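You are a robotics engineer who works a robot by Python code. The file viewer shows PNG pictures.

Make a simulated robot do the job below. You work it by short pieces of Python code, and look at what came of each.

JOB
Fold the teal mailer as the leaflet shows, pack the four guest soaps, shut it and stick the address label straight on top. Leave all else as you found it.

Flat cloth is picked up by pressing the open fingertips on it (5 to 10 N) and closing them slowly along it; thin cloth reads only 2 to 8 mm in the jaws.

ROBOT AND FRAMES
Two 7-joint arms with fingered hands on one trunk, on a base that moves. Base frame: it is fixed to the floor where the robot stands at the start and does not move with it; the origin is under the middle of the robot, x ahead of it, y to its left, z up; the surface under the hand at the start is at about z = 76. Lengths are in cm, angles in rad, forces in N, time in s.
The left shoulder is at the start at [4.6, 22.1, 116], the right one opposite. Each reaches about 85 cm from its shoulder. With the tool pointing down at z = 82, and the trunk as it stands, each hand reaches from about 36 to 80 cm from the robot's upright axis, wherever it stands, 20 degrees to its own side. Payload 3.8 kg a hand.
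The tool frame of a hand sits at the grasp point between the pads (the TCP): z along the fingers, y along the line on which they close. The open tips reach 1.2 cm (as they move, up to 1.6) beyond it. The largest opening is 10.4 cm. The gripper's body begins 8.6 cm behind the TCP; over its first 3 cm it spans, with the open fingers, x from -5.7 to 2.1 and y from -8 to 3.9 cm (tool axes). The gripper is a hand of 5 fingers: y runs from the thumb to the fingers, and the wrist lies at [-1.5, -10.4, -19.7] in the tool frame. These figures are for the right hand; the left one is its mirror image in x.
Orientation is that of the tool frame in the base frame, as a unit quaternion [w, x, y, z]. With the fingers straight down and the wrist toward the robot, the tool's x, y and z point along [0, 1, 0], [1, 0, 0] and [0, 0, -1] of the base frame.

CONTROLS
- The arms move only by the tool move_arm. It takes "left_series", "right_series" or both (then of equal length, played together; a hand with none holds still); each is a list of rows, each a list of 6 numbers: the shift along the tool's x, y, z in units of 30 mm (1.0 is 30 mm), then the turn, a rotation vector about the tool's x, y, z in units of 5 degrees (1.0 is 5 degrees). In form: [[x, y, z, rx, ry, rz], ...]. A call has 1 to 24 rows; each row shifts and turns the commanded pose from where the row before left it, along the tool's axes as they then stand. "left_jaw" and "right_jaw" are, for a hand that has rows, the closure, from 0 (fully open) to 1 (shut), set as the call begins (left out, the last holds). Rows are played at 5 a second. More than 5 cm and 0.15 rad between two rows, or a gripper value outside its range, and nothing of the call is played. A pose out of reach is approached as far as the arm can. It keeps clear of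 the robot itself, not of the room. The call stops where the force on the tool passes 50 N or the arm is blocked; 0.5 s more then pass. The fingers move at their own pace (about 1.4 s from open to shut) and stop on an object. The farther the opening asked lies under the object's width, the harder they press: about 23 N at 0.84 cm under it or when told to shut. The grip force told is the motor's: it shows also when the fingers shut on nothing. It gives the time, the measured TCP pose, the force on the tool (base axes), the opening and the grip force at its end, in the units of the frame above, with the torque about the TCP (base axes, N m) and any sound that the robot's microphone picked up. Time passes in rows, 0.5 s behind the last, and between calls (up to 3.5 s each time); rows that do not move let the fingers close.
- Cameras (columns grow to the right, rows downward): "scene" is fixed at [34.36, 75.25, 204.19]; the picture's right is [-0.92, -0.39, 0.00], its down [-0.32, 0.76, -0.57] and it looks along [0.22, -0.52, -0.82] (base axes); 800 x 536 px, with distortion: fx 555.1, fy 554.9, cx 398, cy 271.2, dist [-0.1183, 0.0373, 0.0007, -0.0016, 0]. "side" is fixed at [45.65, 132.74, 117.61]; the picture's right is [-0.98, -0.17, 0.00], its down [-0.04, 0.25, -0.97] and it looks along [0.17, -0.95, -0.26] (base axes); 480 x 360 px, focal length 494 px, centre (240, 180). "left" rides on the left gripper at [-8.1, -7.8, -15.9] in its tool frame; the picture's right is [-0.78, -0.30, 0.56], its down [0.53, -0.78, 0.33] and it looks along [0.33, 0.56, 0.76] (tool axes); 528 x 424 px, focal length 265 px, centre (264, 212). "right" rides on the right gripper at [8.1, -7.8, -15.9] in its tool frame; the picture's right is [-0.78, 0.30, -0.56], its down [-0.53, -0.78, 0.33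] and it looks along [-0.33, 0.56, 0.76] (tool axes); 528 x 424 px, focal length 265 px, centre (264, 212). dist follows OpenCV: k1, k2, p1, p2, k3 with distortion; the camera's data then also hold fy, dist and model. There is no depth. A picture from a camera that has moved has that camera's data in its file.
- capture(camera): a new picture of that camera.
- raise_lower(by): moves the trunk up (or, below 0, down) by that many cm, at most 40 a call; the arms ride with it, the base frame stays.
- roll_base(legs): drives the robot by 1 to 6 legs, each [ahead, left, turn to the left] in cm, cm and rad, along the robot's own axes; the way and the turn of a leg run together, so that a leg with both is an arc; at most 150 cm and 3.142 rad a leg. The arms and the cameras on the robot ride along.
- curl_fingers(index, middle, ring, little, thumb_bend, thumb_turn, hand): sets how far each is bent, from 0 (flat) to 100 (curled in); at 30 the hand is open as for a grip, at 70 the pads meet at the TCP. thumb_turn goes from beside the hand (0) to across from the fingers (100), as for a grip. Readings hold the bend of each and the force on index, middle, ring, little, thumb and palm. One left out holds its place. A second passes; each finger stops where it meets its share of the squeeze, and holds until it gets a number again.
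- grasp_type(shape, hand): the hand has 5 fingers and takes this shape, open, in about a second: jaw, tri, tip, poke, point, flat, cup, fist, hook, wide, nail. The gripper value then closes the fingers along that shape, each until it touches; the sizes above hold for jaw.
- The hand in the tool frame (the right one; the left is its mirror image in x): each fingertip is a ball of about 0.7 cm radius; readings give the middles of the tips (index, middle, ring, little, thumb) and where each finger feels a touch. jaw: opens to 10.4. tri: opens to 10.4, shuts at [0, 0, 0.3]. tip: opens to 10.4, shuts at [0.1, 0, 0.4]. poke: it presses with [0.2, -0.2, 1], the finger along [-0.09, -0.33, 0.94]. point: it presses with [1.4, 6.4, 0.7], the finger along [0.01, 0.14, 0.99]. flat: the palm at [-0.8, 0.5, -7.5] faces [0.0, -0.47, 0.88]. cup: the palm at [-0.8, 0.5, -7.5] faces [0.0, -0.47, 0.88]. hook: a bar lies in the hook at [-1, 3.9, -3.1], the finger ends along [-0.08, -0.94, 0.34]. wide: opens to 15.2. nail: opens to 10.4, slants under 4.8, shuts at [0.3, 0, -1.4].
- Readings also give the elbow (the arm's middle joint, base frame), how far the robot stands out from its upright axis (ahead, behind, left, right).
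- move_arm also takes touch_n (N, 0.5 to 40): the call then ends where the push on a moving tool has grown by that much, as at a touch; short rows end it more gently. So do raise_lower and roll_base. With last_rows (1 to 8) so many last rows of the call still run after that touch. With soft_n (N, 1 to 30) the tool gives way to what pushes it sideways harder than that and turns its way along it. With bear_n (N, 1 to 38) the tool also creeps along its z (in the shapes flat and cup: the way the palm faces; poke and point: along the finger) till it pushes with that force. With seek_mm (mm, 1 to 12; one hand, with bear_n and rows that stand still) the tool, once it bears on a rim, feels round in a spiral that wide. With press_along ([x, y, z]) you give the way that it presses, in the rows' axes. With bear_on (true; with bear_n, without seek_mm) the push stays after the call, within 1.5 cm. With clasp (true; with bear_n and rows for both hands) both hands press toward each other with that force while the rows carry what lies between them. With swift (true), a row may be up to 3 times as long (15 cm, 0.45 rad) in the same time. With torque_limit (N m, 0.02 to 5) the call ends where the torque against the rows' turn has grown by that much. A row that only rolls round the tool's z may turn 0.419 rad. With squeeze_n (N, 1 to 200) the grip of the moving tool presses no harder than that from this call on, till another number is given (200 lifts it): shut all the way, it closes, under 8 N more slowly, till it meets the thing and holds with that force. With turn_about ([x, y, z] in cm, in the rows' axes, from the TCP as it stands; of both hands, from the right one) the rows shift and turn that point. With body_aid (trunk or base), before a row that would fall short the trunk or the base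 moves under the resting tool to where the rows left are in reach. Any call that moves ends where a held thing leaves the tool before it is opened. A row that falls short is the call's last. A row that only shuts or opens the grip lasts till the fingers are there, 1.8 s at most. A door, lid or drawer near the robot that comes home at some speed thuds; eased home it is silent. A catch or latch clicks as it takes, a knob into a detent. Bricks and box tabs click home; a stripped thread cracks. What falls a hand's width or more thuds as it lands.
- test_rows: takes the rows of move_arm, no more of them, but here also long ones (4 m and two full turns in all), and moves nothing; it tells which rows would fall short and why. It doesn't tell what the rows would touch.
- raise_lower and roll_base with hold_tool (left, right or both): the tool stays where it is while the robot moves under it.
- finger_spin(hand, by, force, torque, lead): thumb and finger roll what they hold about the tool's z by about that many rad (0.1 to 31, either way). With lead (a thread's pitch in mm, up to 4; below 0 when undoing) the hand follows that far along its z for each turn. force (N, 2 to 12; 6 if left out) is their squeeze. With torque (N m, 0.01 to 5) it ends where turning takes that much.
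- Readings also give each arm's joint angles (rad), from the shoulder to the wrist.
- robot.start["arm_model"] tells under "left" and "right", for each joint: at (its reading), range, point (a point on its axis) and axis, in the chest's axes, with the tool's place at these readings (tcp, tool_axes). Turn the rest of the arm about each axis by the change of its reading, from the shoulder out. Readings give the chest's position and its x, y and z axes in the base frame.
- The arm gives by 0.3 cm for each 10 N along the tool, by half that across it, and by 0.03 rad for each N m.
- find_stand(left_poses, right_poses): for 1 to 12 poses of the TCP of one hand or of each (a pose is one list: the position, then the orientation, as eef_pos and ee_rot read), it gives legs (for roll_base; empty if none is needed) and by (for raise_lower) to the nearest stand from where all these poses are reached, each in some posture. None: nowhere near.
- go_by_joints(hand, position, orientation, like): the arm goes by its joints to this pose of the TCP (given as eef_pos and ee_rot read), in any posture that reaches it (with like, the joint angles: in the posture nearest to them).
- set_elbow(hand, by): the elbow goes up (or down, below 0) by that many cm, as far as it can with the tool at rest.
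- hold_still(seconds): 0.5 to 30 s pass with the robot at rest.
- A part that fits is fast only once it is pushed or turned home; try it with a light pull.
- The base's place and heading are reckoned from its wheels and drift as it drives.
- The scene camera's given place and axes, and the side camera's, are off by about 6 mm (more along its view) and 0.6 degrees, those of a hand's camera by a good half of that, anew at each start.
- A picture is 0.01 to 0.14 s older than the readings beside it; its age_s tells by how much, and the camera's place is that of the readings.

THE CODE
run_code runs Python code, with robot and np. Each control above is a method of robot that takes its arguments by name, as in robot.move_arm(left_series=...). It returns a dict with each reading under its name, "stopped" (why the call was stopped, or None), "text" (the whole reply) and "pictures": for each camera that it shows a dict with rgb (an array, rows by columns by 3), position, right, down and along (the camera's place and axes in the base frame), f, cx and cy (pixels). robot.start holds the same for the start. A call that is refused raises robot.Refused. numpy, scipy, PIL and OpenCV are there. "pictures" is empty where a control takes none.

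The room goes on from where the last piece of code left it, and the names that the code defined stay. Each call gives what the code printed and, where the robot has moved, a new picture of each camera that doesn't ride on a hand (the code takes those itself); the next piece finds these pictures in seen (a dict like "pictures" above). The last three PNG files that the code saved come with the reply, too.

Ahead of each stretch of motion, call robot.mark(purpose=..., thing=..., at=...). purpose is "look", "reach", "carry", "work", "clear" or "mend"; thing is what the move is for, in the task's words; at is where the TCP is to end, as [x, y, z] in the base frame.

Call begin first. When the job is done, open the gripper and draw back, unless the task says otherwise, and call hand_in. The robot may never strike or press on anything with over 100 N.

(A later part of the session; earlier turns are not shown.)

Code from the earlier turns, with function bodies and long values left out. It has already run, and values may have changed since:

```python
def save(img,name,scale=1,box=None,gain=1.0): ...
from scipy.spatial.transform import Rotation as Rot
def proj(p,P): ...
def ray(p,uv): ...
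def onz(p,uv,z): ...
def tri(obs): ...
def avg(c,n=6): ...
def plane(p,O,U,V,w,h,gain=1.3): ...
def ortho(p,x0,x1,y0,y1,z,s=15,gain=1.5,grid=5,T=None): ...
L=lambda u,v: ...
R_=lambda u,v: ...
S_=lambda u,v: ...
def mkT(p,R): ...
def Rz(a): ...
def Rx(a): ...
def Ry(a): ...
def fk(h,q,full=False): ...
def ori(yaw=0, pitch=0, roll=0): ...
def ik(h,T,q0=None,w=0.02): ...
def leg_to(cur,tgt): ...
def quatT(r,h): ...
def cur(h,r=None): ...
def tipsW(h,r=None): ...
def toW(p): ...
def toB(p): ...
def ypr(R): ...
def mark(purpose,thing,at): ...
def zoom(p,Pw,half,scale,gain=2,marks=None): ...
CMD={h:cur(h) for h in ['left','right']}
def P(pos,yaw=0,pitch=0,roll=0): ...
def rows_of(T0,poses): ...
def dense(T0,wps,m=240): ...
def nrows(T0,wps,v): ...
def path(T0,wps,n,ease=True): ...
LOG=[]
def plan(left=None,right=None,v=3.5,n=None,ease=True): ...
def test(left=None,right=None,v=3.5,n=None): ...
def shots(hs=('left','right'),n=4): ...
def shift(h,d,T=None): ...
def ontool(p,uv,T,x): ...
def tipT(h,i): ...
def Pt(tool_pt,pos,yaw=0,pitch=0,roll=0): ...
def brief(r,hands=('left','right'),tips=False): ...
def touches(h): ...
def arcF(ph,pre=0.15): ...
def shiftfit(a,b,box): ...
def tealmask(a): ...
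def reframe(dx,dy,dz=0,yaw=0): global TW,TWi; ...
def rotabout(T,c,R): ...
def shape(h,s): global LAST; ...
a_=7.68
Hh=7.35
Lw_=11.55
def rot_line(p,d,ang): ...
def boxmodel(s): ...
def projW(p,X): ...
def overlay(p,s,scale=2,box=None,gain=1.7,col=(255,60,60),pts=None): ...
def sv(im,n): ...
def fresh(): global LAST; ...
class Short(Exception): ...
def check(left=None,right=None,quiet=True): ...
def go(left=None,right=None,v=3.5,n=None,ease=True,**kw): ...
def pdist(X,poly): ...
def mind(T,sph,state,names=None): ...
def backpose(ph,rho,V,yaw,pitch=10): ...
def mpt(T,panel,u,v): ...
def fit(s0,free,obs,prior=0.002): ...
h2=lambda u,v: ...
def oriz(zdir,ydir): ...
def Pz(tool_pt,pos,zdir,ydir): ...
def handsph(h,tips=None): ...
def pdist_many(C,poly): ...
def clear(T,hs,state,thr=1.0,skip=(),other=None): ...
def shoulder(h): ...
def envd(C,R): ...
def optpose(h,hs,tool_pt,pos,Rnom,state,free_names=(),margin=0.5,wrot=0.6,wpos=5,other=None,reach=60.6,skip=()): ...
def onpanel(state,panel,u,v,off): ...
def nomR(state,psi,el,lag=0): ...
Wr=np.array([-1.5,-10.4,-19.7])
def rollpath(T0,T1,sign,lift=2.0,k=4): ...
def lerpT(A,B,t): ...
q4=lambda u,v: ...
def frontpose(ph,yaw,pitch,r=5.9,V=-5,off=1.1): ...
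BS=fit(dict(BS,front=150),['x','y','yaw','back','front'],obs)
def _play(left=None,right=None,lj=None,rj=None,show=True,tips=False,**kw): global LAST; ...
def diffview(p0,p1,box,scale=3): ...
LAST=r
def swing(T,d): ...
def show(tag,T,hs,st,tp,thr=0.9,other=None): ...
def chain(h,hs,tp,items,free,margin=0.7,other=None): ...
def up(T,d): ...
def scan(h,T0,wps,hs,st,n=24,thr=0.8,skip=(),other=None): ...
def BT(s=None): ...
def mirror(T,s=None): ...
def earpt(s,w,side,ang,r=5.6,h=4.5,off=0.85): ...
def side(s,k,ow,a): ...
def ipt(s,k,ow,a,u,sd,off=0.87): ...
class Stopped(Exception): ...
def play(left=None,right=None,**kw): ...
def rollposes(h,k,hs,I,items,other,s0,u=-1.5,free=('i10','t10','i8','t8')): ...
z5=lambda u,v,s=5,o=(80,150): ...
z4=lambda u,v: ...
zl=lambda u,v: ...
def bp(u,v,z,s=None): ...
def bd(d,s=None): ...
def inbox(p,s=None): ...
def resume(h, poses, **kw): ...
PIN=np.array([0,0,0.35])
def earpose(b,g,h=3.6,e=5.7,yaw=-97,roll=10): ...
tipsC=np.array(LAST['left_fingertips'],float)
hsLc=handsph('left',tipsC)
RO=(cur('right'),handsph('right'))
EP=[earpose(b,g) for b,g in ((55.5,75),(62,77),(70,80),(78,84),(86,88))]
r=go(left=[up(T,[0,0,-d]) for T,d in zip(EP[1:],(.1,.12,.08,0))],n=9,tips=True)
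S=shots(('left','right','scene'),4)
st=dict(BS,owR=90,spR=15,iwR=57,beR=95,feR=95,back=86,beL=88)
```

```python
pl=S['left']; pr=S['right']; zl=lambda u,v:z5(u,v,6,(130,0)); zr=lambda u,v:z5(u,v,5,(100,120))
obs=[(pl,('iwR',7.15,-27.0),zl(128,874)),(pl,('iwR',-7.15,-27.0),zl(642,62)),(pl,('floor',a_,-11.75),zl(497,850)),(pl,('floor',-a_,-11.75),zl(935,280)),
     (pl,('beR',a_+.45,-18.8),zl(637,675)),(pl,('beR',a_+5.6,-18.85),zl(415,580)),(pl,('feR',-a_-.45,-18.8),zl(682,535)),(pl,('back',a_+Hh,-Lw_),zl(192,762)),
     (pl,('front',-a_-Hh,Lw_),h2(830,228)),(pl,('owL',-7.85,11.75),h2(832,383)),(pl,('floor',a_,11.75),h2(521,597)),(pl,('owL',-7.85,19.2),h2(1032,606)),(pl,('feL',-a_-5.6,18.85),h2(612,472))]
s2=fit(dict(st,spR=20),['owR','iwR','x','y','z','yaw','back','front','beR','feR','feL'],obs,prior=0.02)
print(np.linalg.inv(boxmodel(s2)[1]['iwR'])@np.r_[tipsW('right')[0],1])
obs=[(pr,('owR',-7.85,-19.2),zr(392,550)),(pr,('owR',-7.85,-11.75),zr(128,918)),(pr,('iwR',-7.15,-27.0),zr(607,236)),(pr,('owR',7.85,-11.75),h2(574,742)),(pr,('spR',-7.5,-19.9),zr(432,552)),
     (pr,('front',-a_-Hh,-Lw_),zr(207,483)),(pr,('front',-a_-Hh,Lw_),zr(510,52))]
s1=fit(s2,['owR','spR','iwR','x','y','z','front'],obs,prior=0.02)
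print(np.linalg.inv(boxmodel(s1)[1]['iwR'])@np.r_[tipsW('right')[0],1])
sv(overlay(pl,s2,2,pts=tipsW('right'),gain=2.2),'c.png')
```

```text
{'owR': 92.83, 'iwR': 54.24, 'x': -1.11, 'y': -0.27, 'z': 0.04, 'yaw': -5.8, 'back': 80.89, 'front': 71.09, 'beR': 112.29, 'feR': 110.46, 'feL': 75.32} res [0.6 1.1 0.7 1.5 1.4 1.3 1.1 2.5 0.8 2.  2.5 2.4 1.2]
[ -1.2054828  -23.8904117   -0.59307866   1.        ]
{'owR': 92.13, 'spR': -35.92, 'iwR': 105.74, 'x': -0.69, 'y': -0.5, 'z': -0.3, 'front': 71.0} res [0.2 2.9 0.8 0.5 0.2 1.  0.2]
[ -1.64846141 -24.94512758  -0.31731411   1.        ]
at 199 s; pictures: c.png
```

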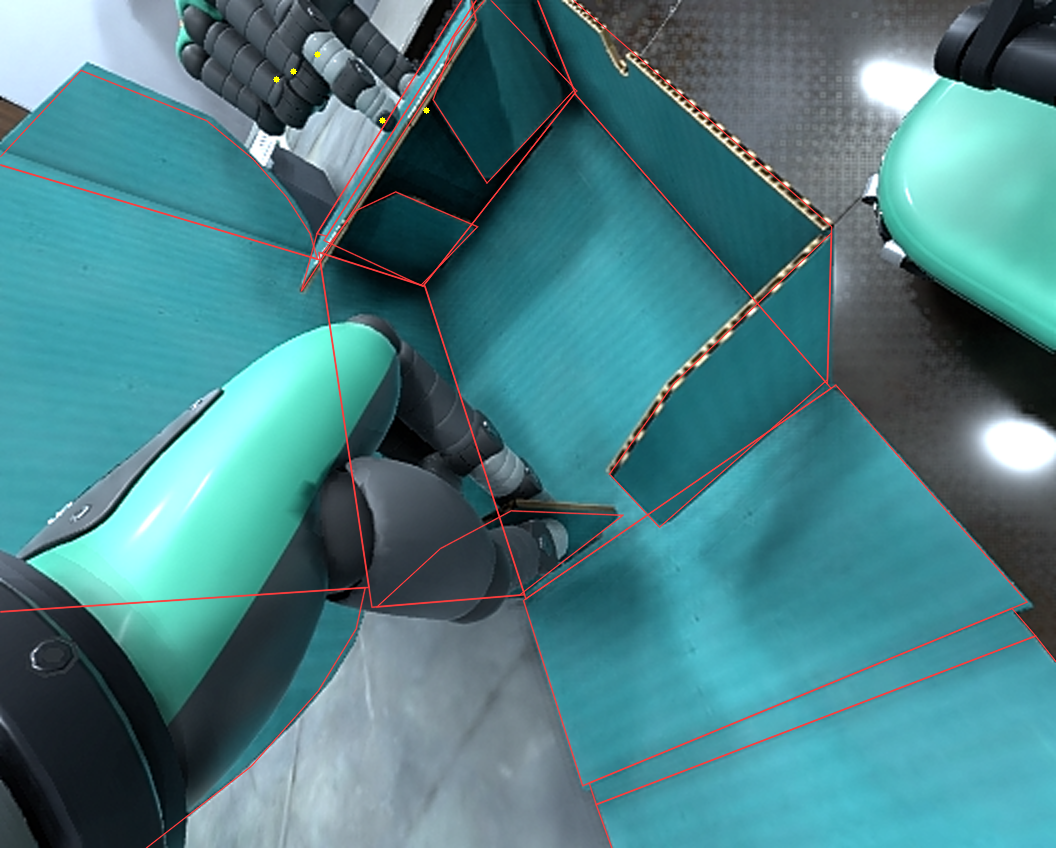

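```python
BS.update(x=-1.08,y=-0.35,z=0.1,yaw=-5.9,back=81,front=71,beL=88,beR=100,feR=100)
mark('work','right inner wall of the teal mailer',CMD['right'][:3,3]+bd([0,-1.1,-0.1]))
r=go(right=[up(CMD['right'],bd([0,-1.1,-0.1]))],n=3,tips=True)
S=shots(('left','right'),6)
st=dict(BS,owR=86,spR=20,iwR=60,beR=90,feR=90)
sv(overlay(S['left'],st,6,(130,0,330,160),3.5),'c.png')
sv(overlay(S['right'],st,5,(100,120,320,340),2.5),'b.png')
print(inbox(tipsW('right')[0]),inbox(tipsW('right')[4]),LAST['left_ft_force'])
```

```text
(right off plan by 0.44)
t 200.5 stopped: 
  right W [ -3.55 -11.86   7.92] ypr [83.8 31.2  0.3] F [ 0.5 -0.2  3. ] gap 6.82 tip ff [2.8, 0.1, 0.0, 0.1, 0.0, 0.1] elb [-35. -41.  16.]
    tipsW [[-3.08, -7.98, 9.85], [-2.94, -14.66, 11.8], [-1.38, -15.54, 12.24], [-0.42, -16.21, 12.69], [-3.9, -15.25, 5.54]] 
    tool [[-0.04, 4.34, 0.37], [-0.9, -0.31, -4.73], [-2.54, -0.68, -5.48], [-3.57, -0.93, -6.16], [-0.03, -4.15, 0.26]]
     right_touch [[0.21, 4.68, 1.07], None, None, None, None]
[-1.20688954 -7.79871815  9.60482975] [ -1.27787241 -15.11383929   5.29481071] [0.3, 0.5, 2.6]
at 200 s; pictures: scene, side, c.png, b.png
```

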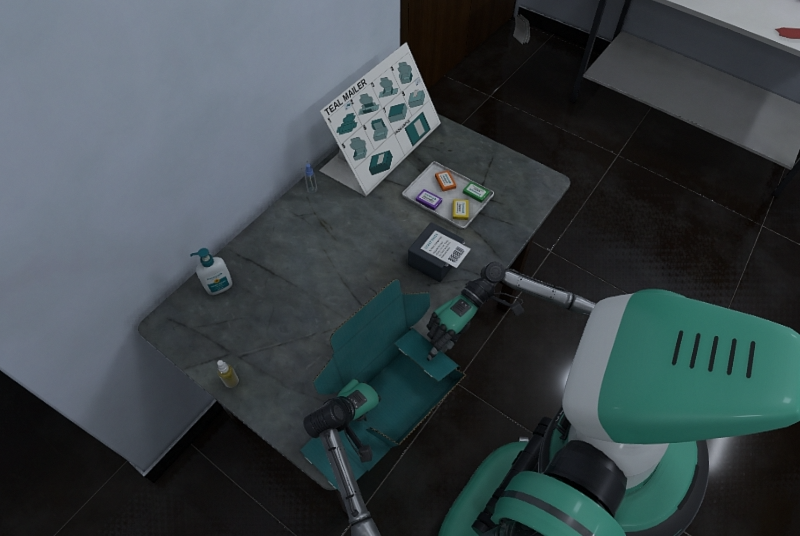

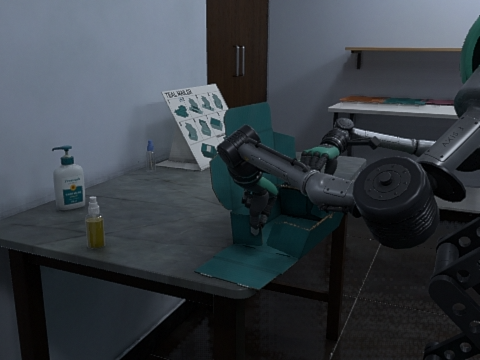

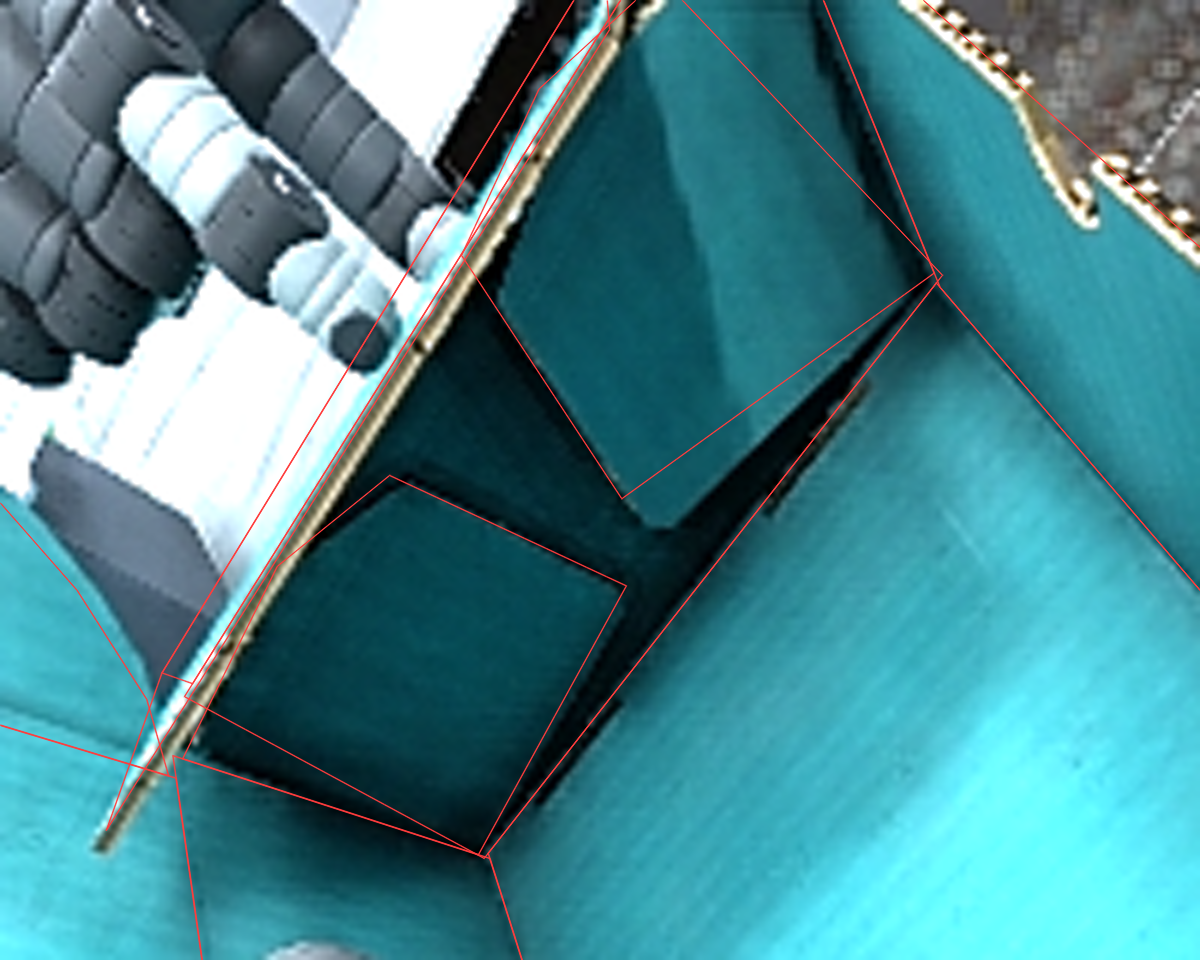

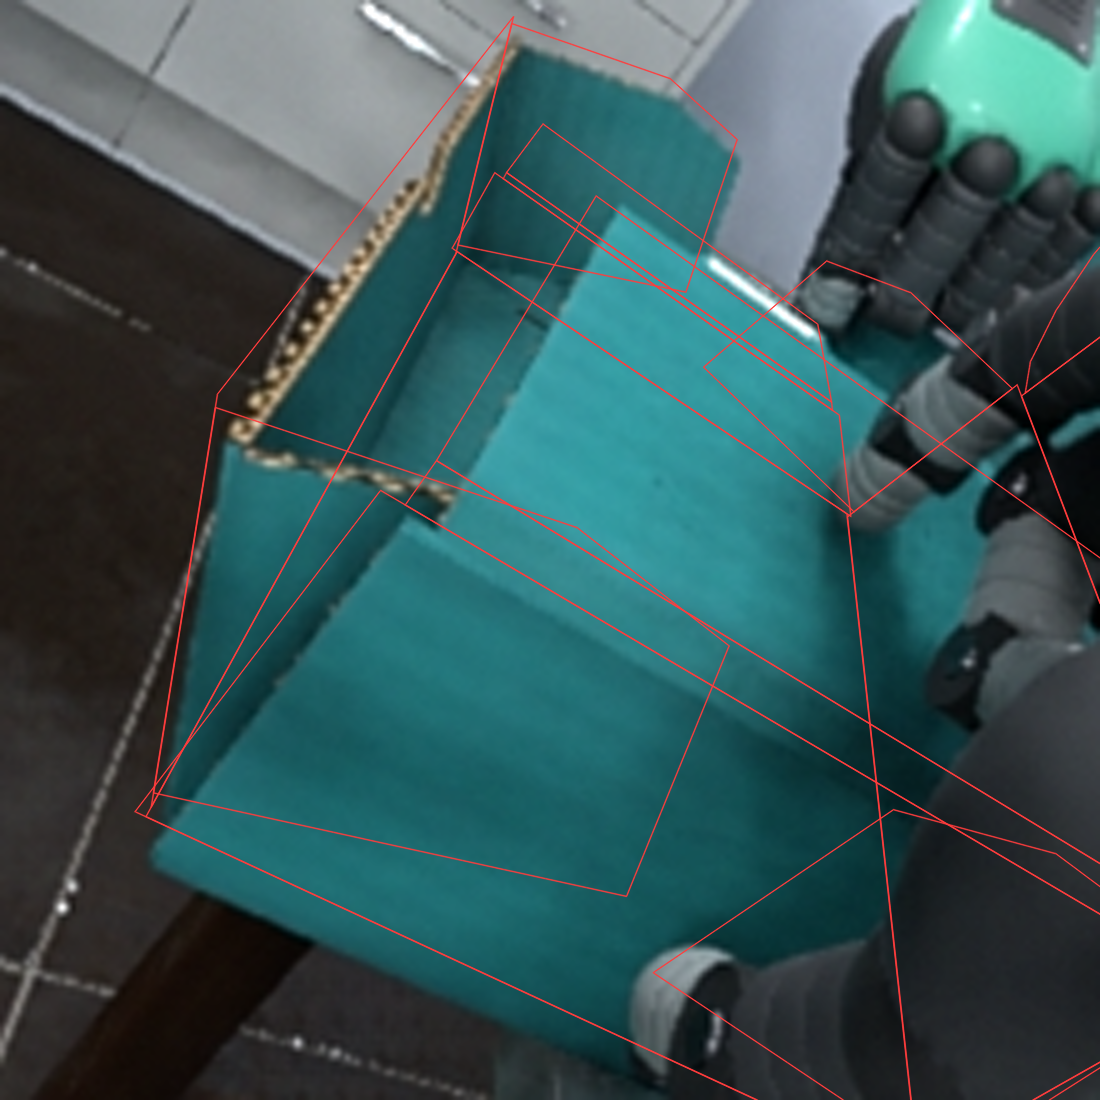

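```python
def tipsat(d,h='right'):
    t=np.array(LAST[h+'_fingertips'],float); z=0.42-0.15*max(0,(d-8)/3.6)
    t[0]=[0,d/2-0.07,z]; t[4]=[0,-d/2-0.07,z-0.12]; return t
def twopt(pi,pt,roll=0,h='right'):
    pi=np.array(pi,float); pt=np.array(pt,float); d=np.linalg.norm(pi-pt); y=(pi-pt)/d
    z=np.array([0,0,-1.]); z-=y*(z@y); z/=np.linalg.norm(z); R=np.c_[np.cross(y,z),y,z]
    R=Rot.from_rotvec(y*np.radians(roll)).as_matrix()@R
    t=tipsat(d,h); return mkT((pi+pt)/2-R@((t[0]+t[4])/2),R),d
clo=lambda d:1-(d-1.35)/10.4
st=dict(BS,owR=90,spR=45,iwR=29,beR=92,feR=103)
LO=(cur('left'),handsph('left'))
idx=np.array([-1.2,-7.75,9.45])
def th(az,r,z): return bp(idx[0]-r*np.cos(np.radians(az)),idx[1]-r*np.sin(np.radians(az)),z)
A=[]
for az,r_,z,rl in ((88,9.0,5.3,0),(75,10.7,5.4,0),(55,10.8,5.5,3),(35,10.9,5.7,8),(22,10.9,5.8,12),(14,10.9,5.8,14)):
    T,d=twopt(bp(*idx),th(az,r_,z),rl); hs=handsph('right',tipsat(d)); A.append(T)
    print(az,round(d,1),round(clo(d),2),ypr(T[:3,:3]).round(0),clear(T,hs,st,1.0,other=LO),(T@np.r_[Wr,1])[:3].round(0))
print(check(**plan(right=A)))
```

```text
88 9.9 0.18 [82. 25.  0.] {'iwR': 'i10 -0.4'} [ -5. -30.  21.]
75 11.4 0.03 [69. 21.  0.] {'iwR': 'i10 -0.4'} [-10. -29.  23.]
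55 11.5 0.02 [50. 20.  3.] {'iwR': 'i10 -0.4'} [-15. -26.  23.]
35 11.5 0.02 [32. 19.  8.] {'iwR': 'i10 -0.4'} [-20. -22.  23.]
22 11.5 0.02 [20. 19. 11.] {'front': 't10 0.7', 'feR': 't10 0.7', 'iwR': 'i10 -0.4'} [-22. -19.  23.]
14 11.5 0.02 [13. 19. 13.] {'iwR': 'i10 -0.4'} [-23. -17.  23.]
True
at 200 s; pictures: scene, side
```

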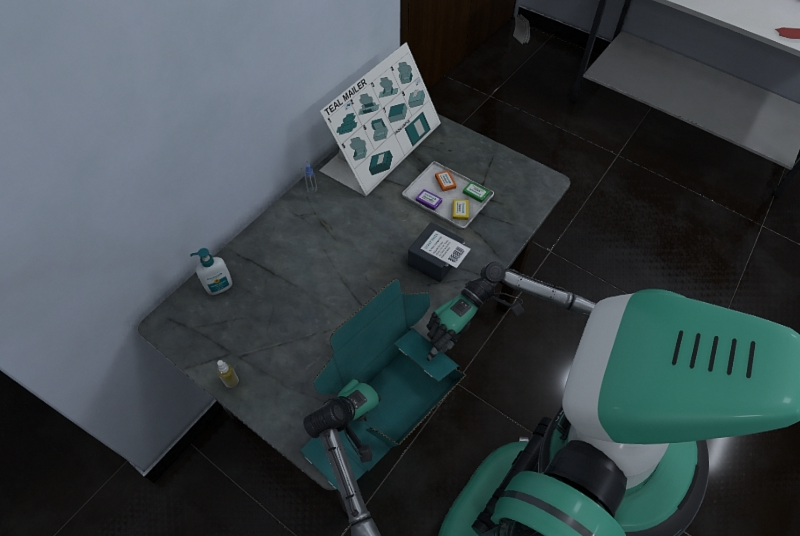

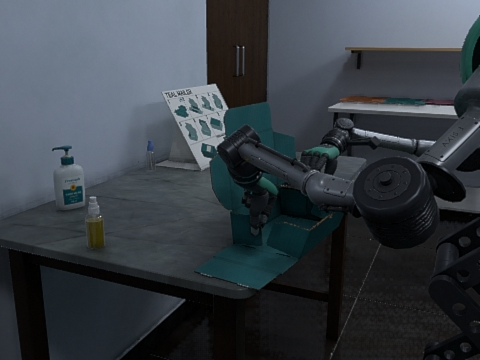

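```python
CMD['right']=up(cur('right'),[0,0,-0.08])
PR=[A[0],lerpT(A[0],A[1],0.6)]; PR+=path(PR[-1],A[1:],11)
PL=path(CMD['left'],[up(CMD['left'],bd([-0.35,0,-0.45]))],6); PL+=[PL[-1]]*(len(PR)-len(PL))
mark('reach','front wall of the teal mailer (push it upright)',A[-1][:3,3])
r=play(left=PL,right=PR,rj=0.0,tips=True)
S=shots(('left','right','scene'),4)
st=dict(BS,owR=90,spR=45,iwR=33,beR=90,feR=100,back=85)
sv(overlay(S['left'],st,6,(130,0,330,160),3.5),'c.png')
sv(overlay(S['right'],st,2,pts=tipsW('right')),'b.png'); sv(overlay(S['scene'],st,3,(250,200,650,520),1.3),'a.png')
print(inbox(tipsW('right')[0]),inbox(tipsW('right')[4]))
```

```text
(right off plan by 0.39)
t 203.5 stopped: 
  left W [ 2.04 10.95  4.34] ypr [-97.1   0.   10.4] F [-0.4  0.1  2.1] gap 0.0 tip ff [14.3, 0.1, 0.0, 0.0, 14.8, 0.1] elb [-28.  35.  22.]
    tipsW [[1.89, 10.51, 3.95], [1.89, 11.31, 10.24], [3.27, 11.23, 11.26], [4.47, 11.25, 12.04], [2.09, 11.71, 4.0]] 
    tool [[-0.16, 0.45, 0.37], [0.88, -0.34, -5.84], [2.42, -0.43, -6.59], [3.73, -0.6, -7.14], [-0.1, -0.77, 0.33]]
     left_touch [[-0.25, -0.02, 0.37], None, None, None, [0.0, -0.28, 0.29]]
  right W [-8.4  -9.    8.39] ypr [12.5 19.8 12.9] F [ 1.  -2.3  3.5] gap 8.99 tip ff [3.0, 0.1, 0.1, 0.0, 0.1, 0.1] elb [-52. -31.  13.]
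    tipsW [[-3.83, -8.16, 9.6], [-9.84, -11.22, 12.42], [-10.06, -13.03, 12.62], [-10.27, -14.23, 12.93], [-14.02, -9.75, 6.29]] 
    tool [[0.11, 4.78, 0.43], [-0.9, -0.31, -4.73], [-2.54, -0.68, -5.48], [-3.57, -0.93, -6.16], [0.0, -6.05, 0.11]]
     right_touch [[0.06, 4.61, 0.98], None, None, None, None]
[-1.92888975 -8.04952542  9.34645861] [-11.90739909 -10.68151281   6.04412706]
at 205 s; pictures: scene, side, c.png, b.png, a.png
```

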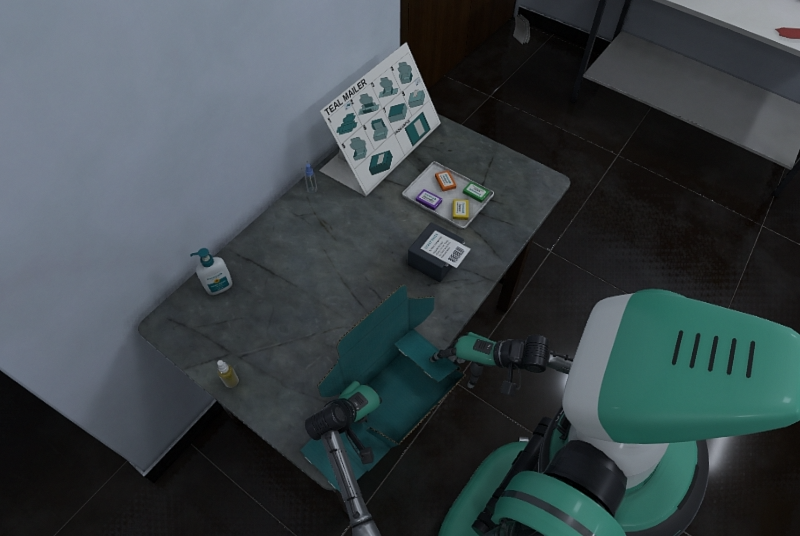

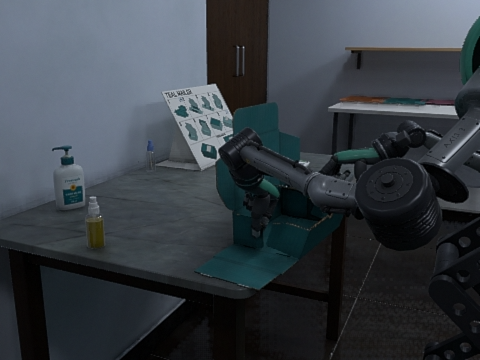

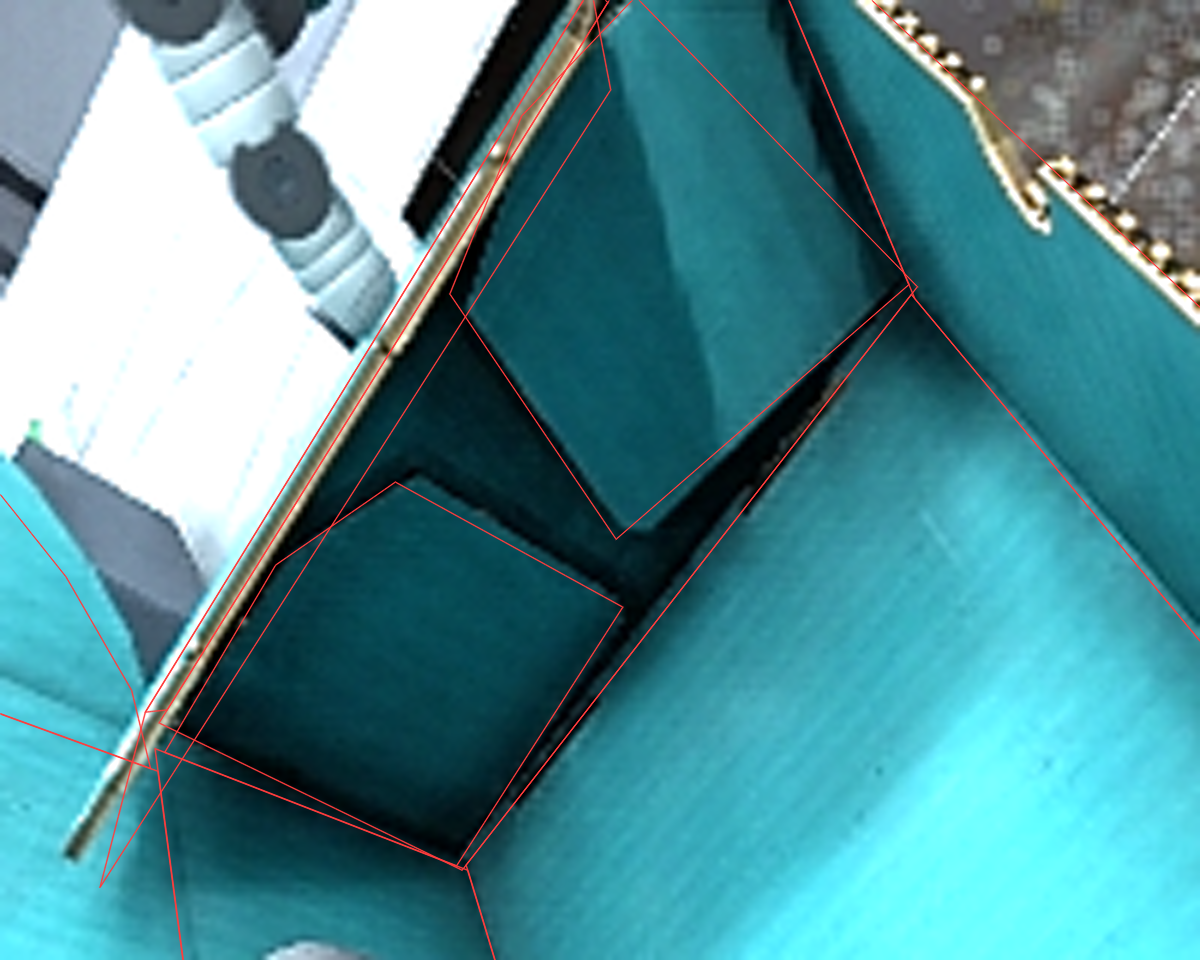

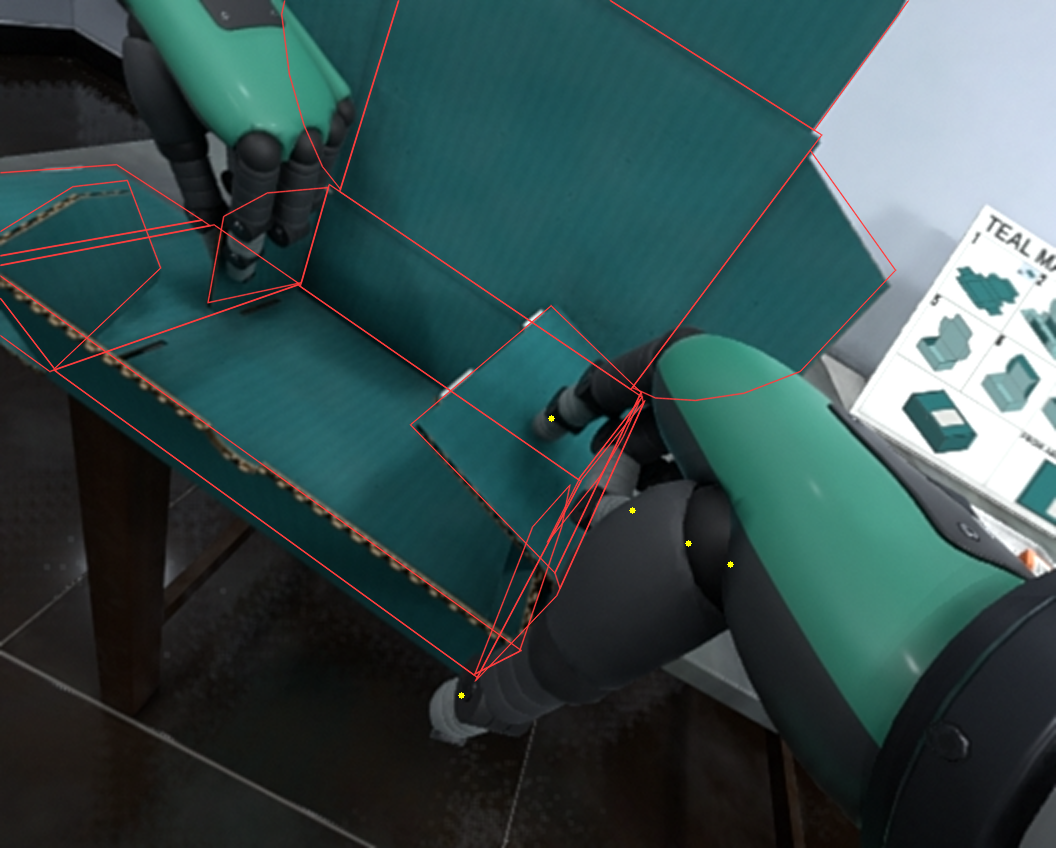

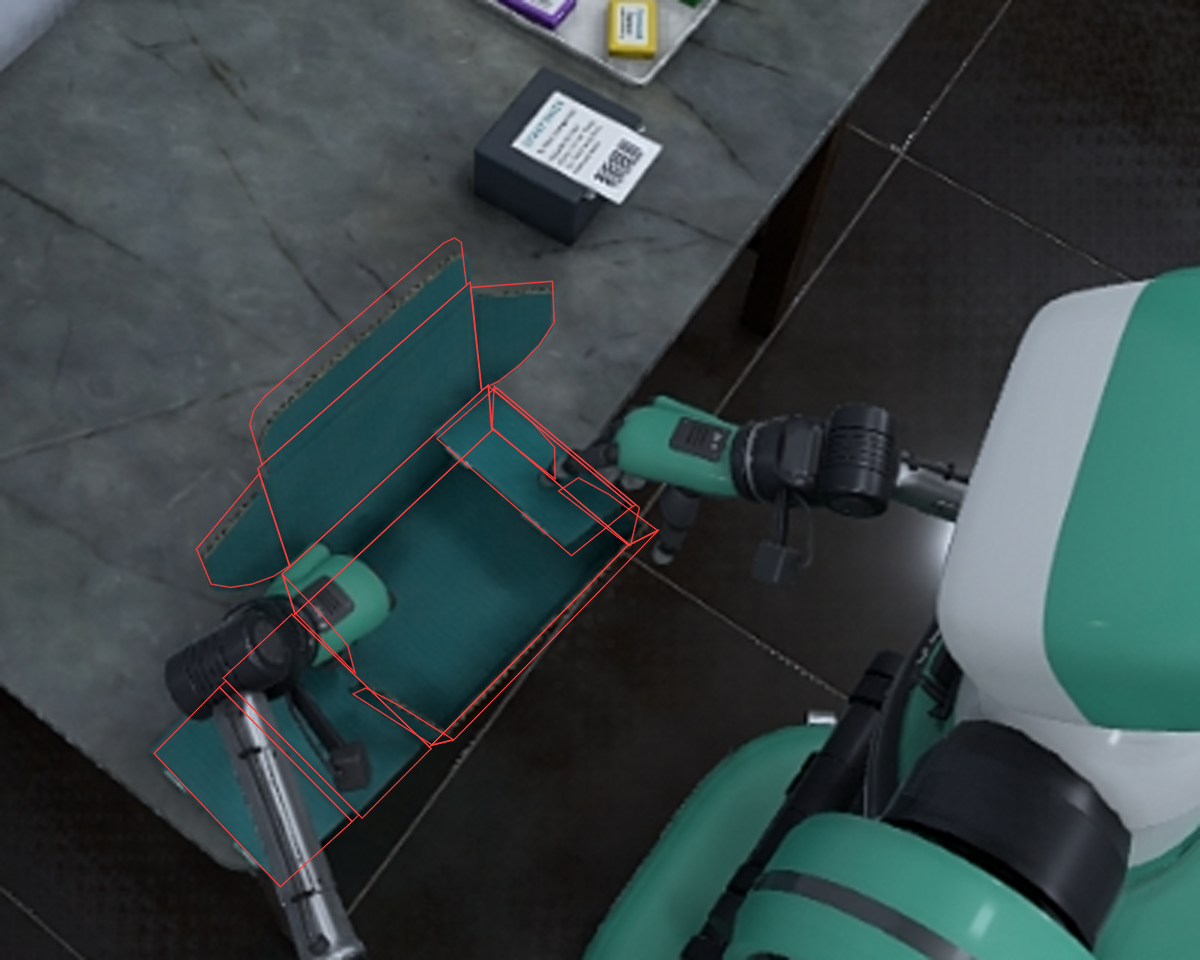

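```python
BS.update(back=86)
T1,d=twopt(bp(-1.9,-7.95,9.25),bp(-8.75,-10.1,5.6),13); print(d,clo(d),ypr(T1[:3,:3]))
print(clear(T1,handsph('right',tipsat(d)),dict(st,front=88),1.0,other=LO))
mark('work','front wall of the teal mailer (push it upright)',T1[:3,3])
r=go(right=[T1],n=3,ease=False,rj=round(clo(d),3),tips=True)
S=shots(('left','right'),4)
st=dict(BS,owR=90,spR=45,iwR=33,beR=90,feR=95,front=87)
sv(overlay(S['left'],st,6,(130,0,330,160),3.5),'c.png')
sv(overlay(S['right'],None,4,(150,130,400,400),2.6),'b.png'); sv(overlay(S['right'],st,2,pts=tipsW('right')),'a.png')
print(inbox(tipsW('right')[0]),inbox(tipsW('right')[4]),LAST['left_ft_force'])
```

```text
8.054036255195278 0.35538112930814636 [17.49838459 27.5540154  11.56763967]
{'front': 't10 -0.0', 'feR': 't10 0.8', 'owR': 't10 1.0', 'iwR': 'i10 -0.3'}
t 206.5 stopped: 
  right W [-7.55 -8.92  8.04] ypr [17.5 27.7 11.5] F [-2.8 -1.5  2.4] gap 2.88 tip ff [3.8, 0.0, 0.1, 0.1, 3.9, 0.1] elb [-52. -34.  14.]
    tipsW [[-5.62, -8.29, 8.59], [-9.52, -11.44, 12.15], [-9.63, -13.17, 12.28], [-9.62, -14.41, 12.48], [-9.4, -9.16, 6.63]] 
    tool [[0.13, 2.04, 0.47], [-0.95, -0.3, -5.11], [-2.51, -0.64, -5.8], [-3.63, -0.76, -6.35], [0.04, -2.3, 0.43]]
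     right_touch [[-0.32, 2.15, 1.15], None, None, None, [-0.11, -1.78, 0.61]]
[-3.70053902 -8.36937752  8.33691051] [-7.36616413 -9.62213086  6.37754796] [1.9, -0.2, 2.0]
at 207 s; pictures: scene, side, c.png, b.png, a.png
```

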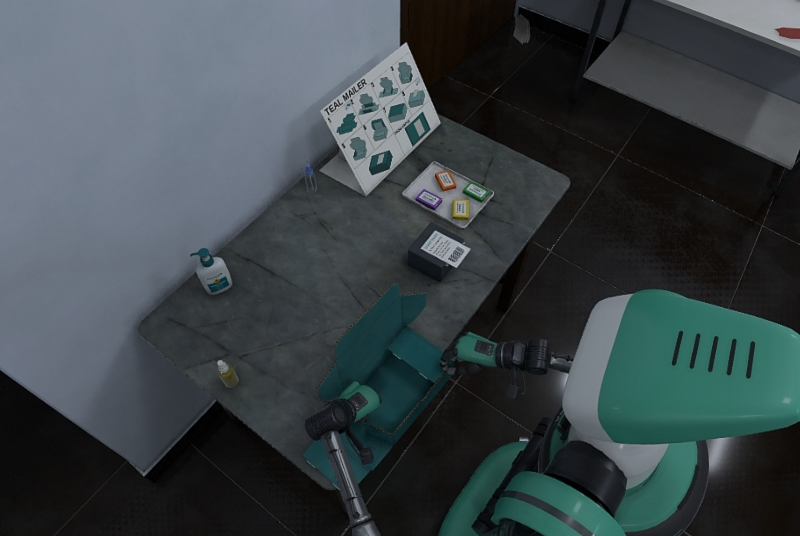

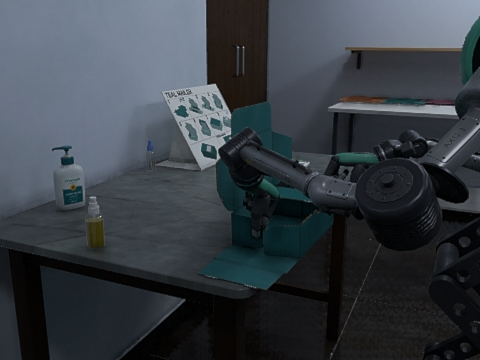

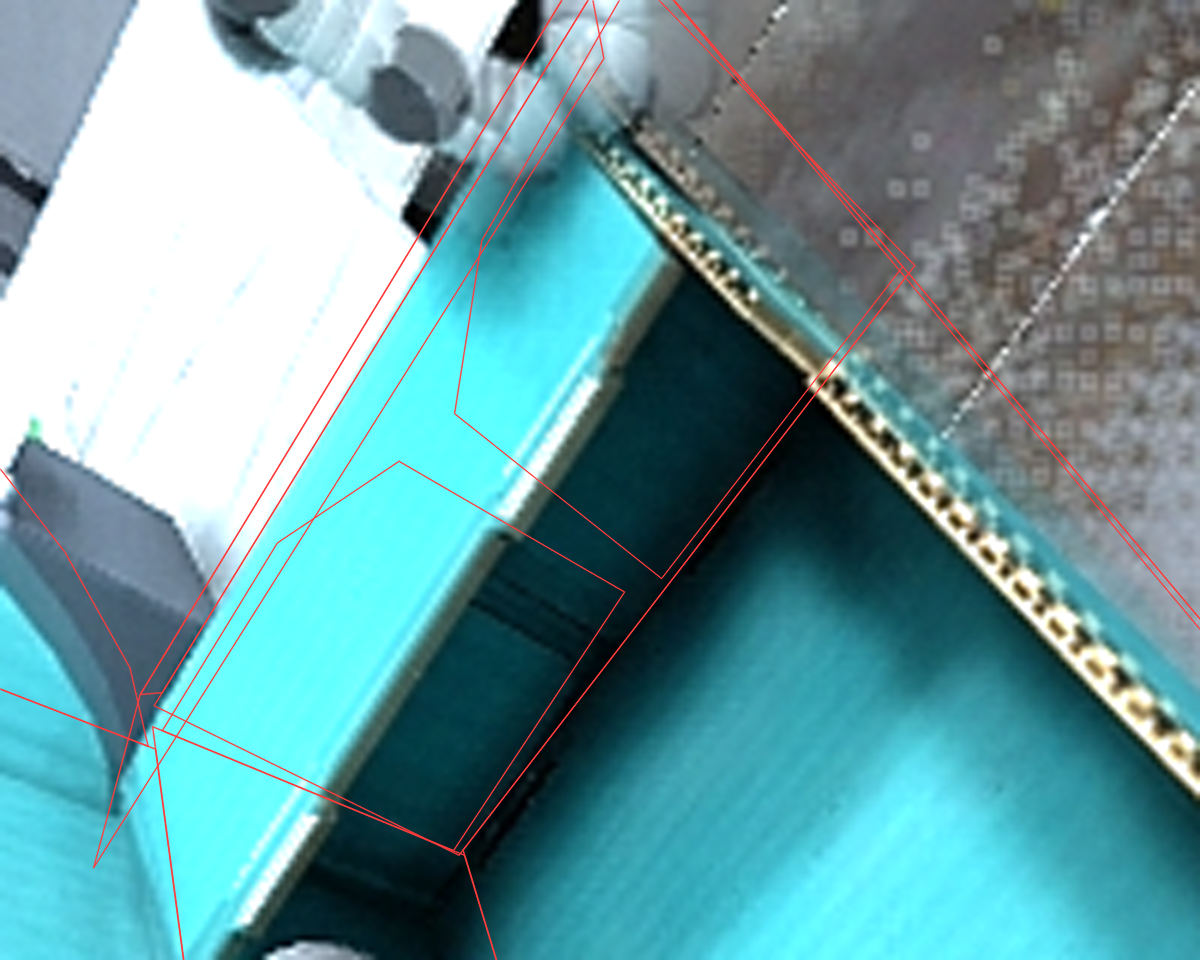

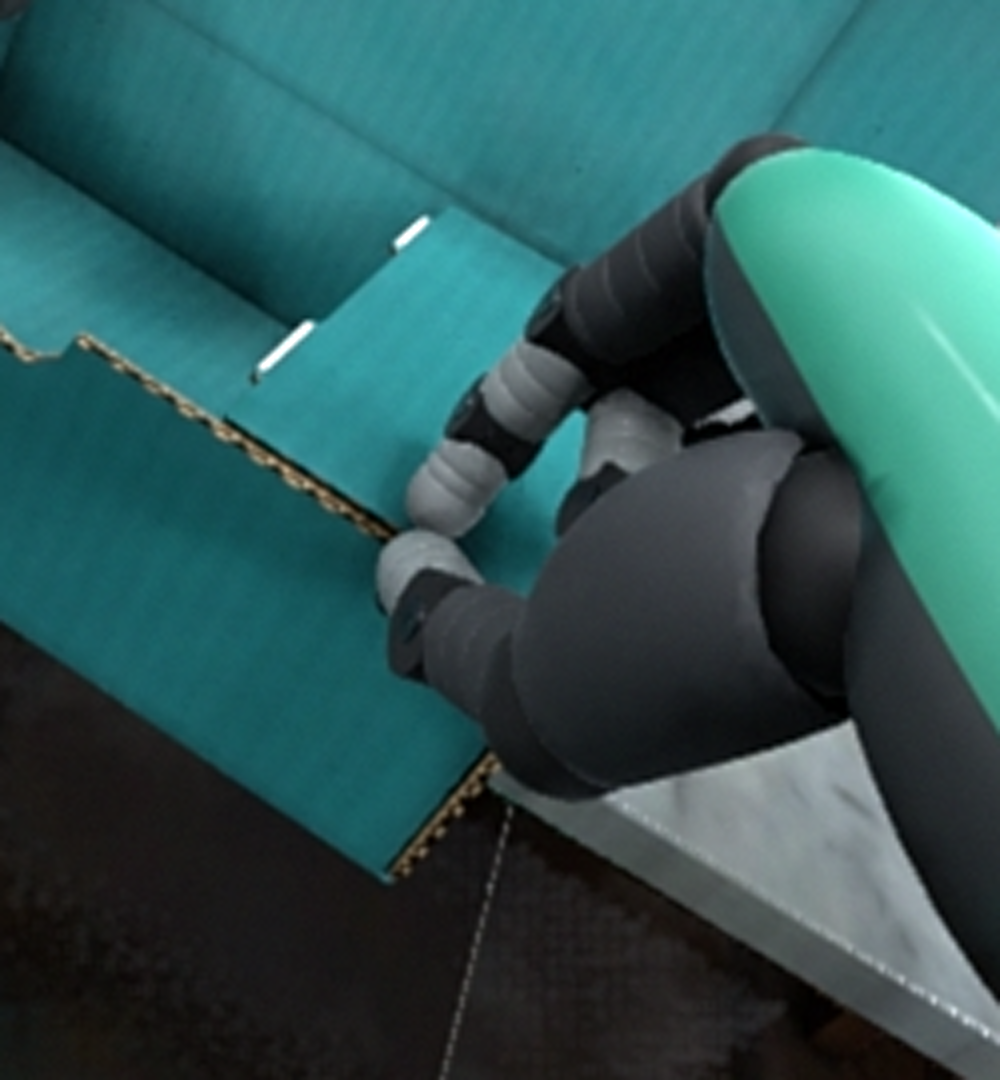

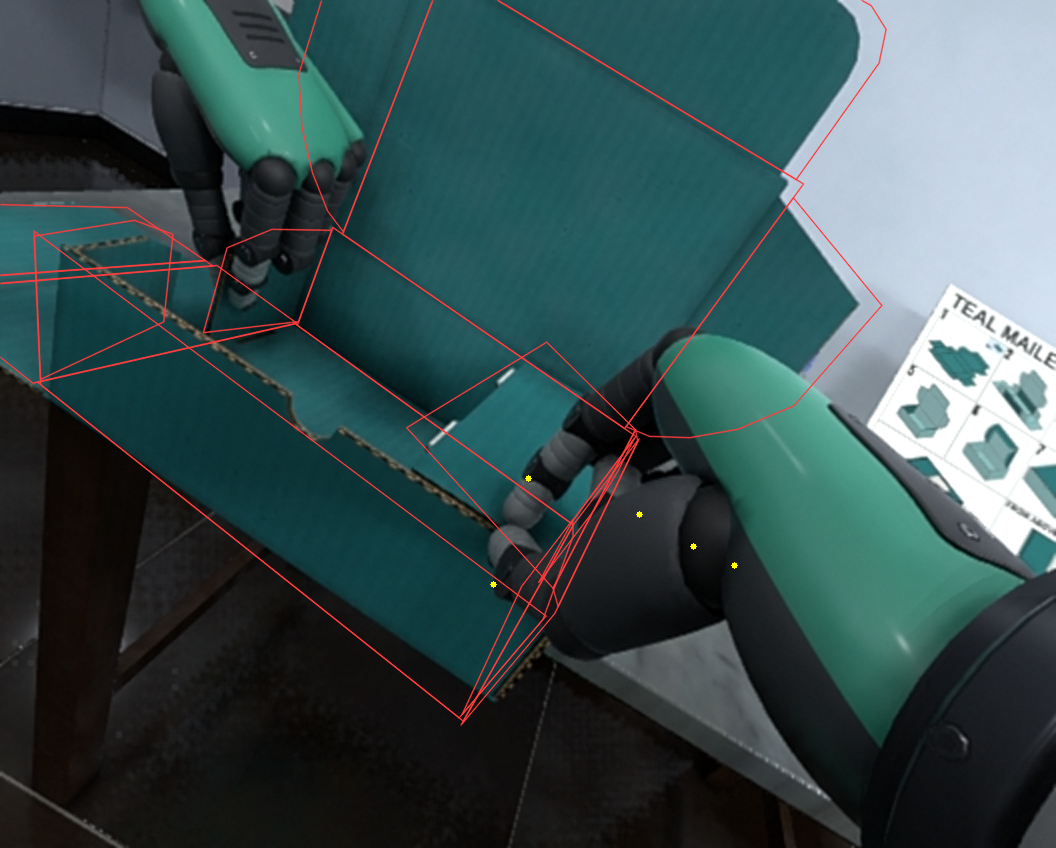

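```python
print(LOG[-1])
LAST=robot.hold_still(seconds=0.5); brief(LAST,tips=True)
S=shots(('left','right','scene'),5)
sv(overlay(S['left'],None,2,gain=2.2),'c.png'); sv(overlay(S['right'],None,2,pts=tipsW('right'),gain=2.2),'b.png'); sv(overlay(S['scene'],None,5,(290,270,490,500),1.6),'a.png')
```

```text
t: 206.5
left_eef_pos: [59.22, 36.83, 80.34]
left_ee_rot: [0.018, 0.977, -0.193, 0.089]
left_ft_force: [1.9, -0.2, 2.0]
left_torque: [-0.02, -0.06, 0.02]
left_finger_gap: 0.0
left_gripper_force: 14.0
left_shape: tip
left_bend: [69.0, 100.0, 100.0, 100.0, 70.0, 100.0]
left_finger forces: [14.3, 0.0, 0.1, 0.1, 15.0, 0.0]
left_fingertips: [[-0.16, 0.45, 0.37], [0.88, -0.34, -5.84], [2.42, -0.43, -6.59], [3.73, -0.6, -7.14], [-0.1, -0.77, 0.33]]
left_touch: [[-0.19, 0.04, 0.35], -, -, -, [0.06, -0.3, 0.21]]
left_joint angles: [0.693, 0.702, -0.661, 1.623, 1.421, -1.304, -1.281]
left_elbow: [36.22, 68.48, 98.04]
right_eef_pos: [44.74, 20.15, 84.04]
right_ee_rot: [0.095, 0.687, 0.68, 0.239]
right_ft_force: [-3.1, -0.7, 2.4]
right_torque: [-0.01, -0.05, 0.0]
right_finger_gap: 2.88
right_gripper_force: 14.5
right_shape: tip
right_bend: [59.0, 95.0, 97.0, 98.0, 46.0, 100.0]
right_finger forces: [3.8, 0.0, 0.1, 0.1, 3.9, 0.1]
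right_fingertips: [[0.13, 2.04, 0.47], [-0.95, -0.3, -5.11], [-2.51, -0.64, -5.8], [-3.63, -0.76, -6.35], [0.04, -2.3, 0.43]]
right_touch: [[-0.32, 2.15, 1.15], -, -, -, [-0.11, -1.78, 0.61]]
right_joint angles: [-0.353, 0.276, -0.375, 2.398, -0.068, -0.723, 0.356]
right_elbow: [-4.91, 8.19, 89.72]
right joints allow a turn about the tool's z of: [0.175, -5.411]
trunk travel left (down, up): [-24.0, 21.6]
robot x, y, heading: [8.4, 34.87, -0.244]
stands out: [53.9, 35.5, 47.6, 35.4]
chest position: [8.55, 34.99, 116.83]
chest axes: [[0.9618, -0.2443, -0.1234], [0.2462, 0.9692, 0.0001], [0.1196, -0.0304, 0.9924]]
t 207.4 stopped: 
  left W [ 2.04 10.98  4.33] ypr [-97.    0.1  10.4] F [0.1 0.7 2.8] gap 0.0 tip ff [14.2, 0.0, 0.0, 0.0, 15.4, 0.0] elb [-28.  35.  22.]
    tipsW [[1.89, 10.54, 3.94], [1.89, 11.34, 10.23], [3.27, 11.27, 11.25], [4.47, 11.29, 12.03], [2.15, 11.79, 4.03]] 
    tool [[-0.16, 0.45, 0.37], [0.88, -0.34, -5.84], [2.42, -0.43, -6.59], [3.73, -0.6, -7.14], [-0.04, -0.82, 0.3]]
     left_mean force [1.52, 1.06, 1.7]
     left_touch [[-0.21, 0.0, 0.39], None, None, None, [-0.03, -0.33, 0.28]]
  right W [-7.52 -8.9   8.01] ypr [17.6 27.6 11.4] F [-0.6 -0.8  1.5] gap 3.49 tip ff [1.8, 0.1, 0.1, 0.1, 0.1, 0.0] elb [-52. -34.  14.]
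    tipsW [[-4.95, -8.25, 8.98], [-9.45, -11.18, 11.73], [-9.6, -13.04, 12.02], [-9.59, -14.28, 12.31], [-9.54, -9.21, 6.62]] 
    tool [[0.03, 2.8, 0.35], [-0.83, -0.41, -4.68], [-2.46, -0.74, -5.56], [-3.57, -0.83, -6.19], [0.03, -2.45, 0.33]]
     right_mean force [-1.04, 0.2, 2.83]
     right_touch [[-0.06, 3.06, 1.15], None, None, None, None]
at 208 s; pictures: scene, side, c.png, b.png, a.png
```

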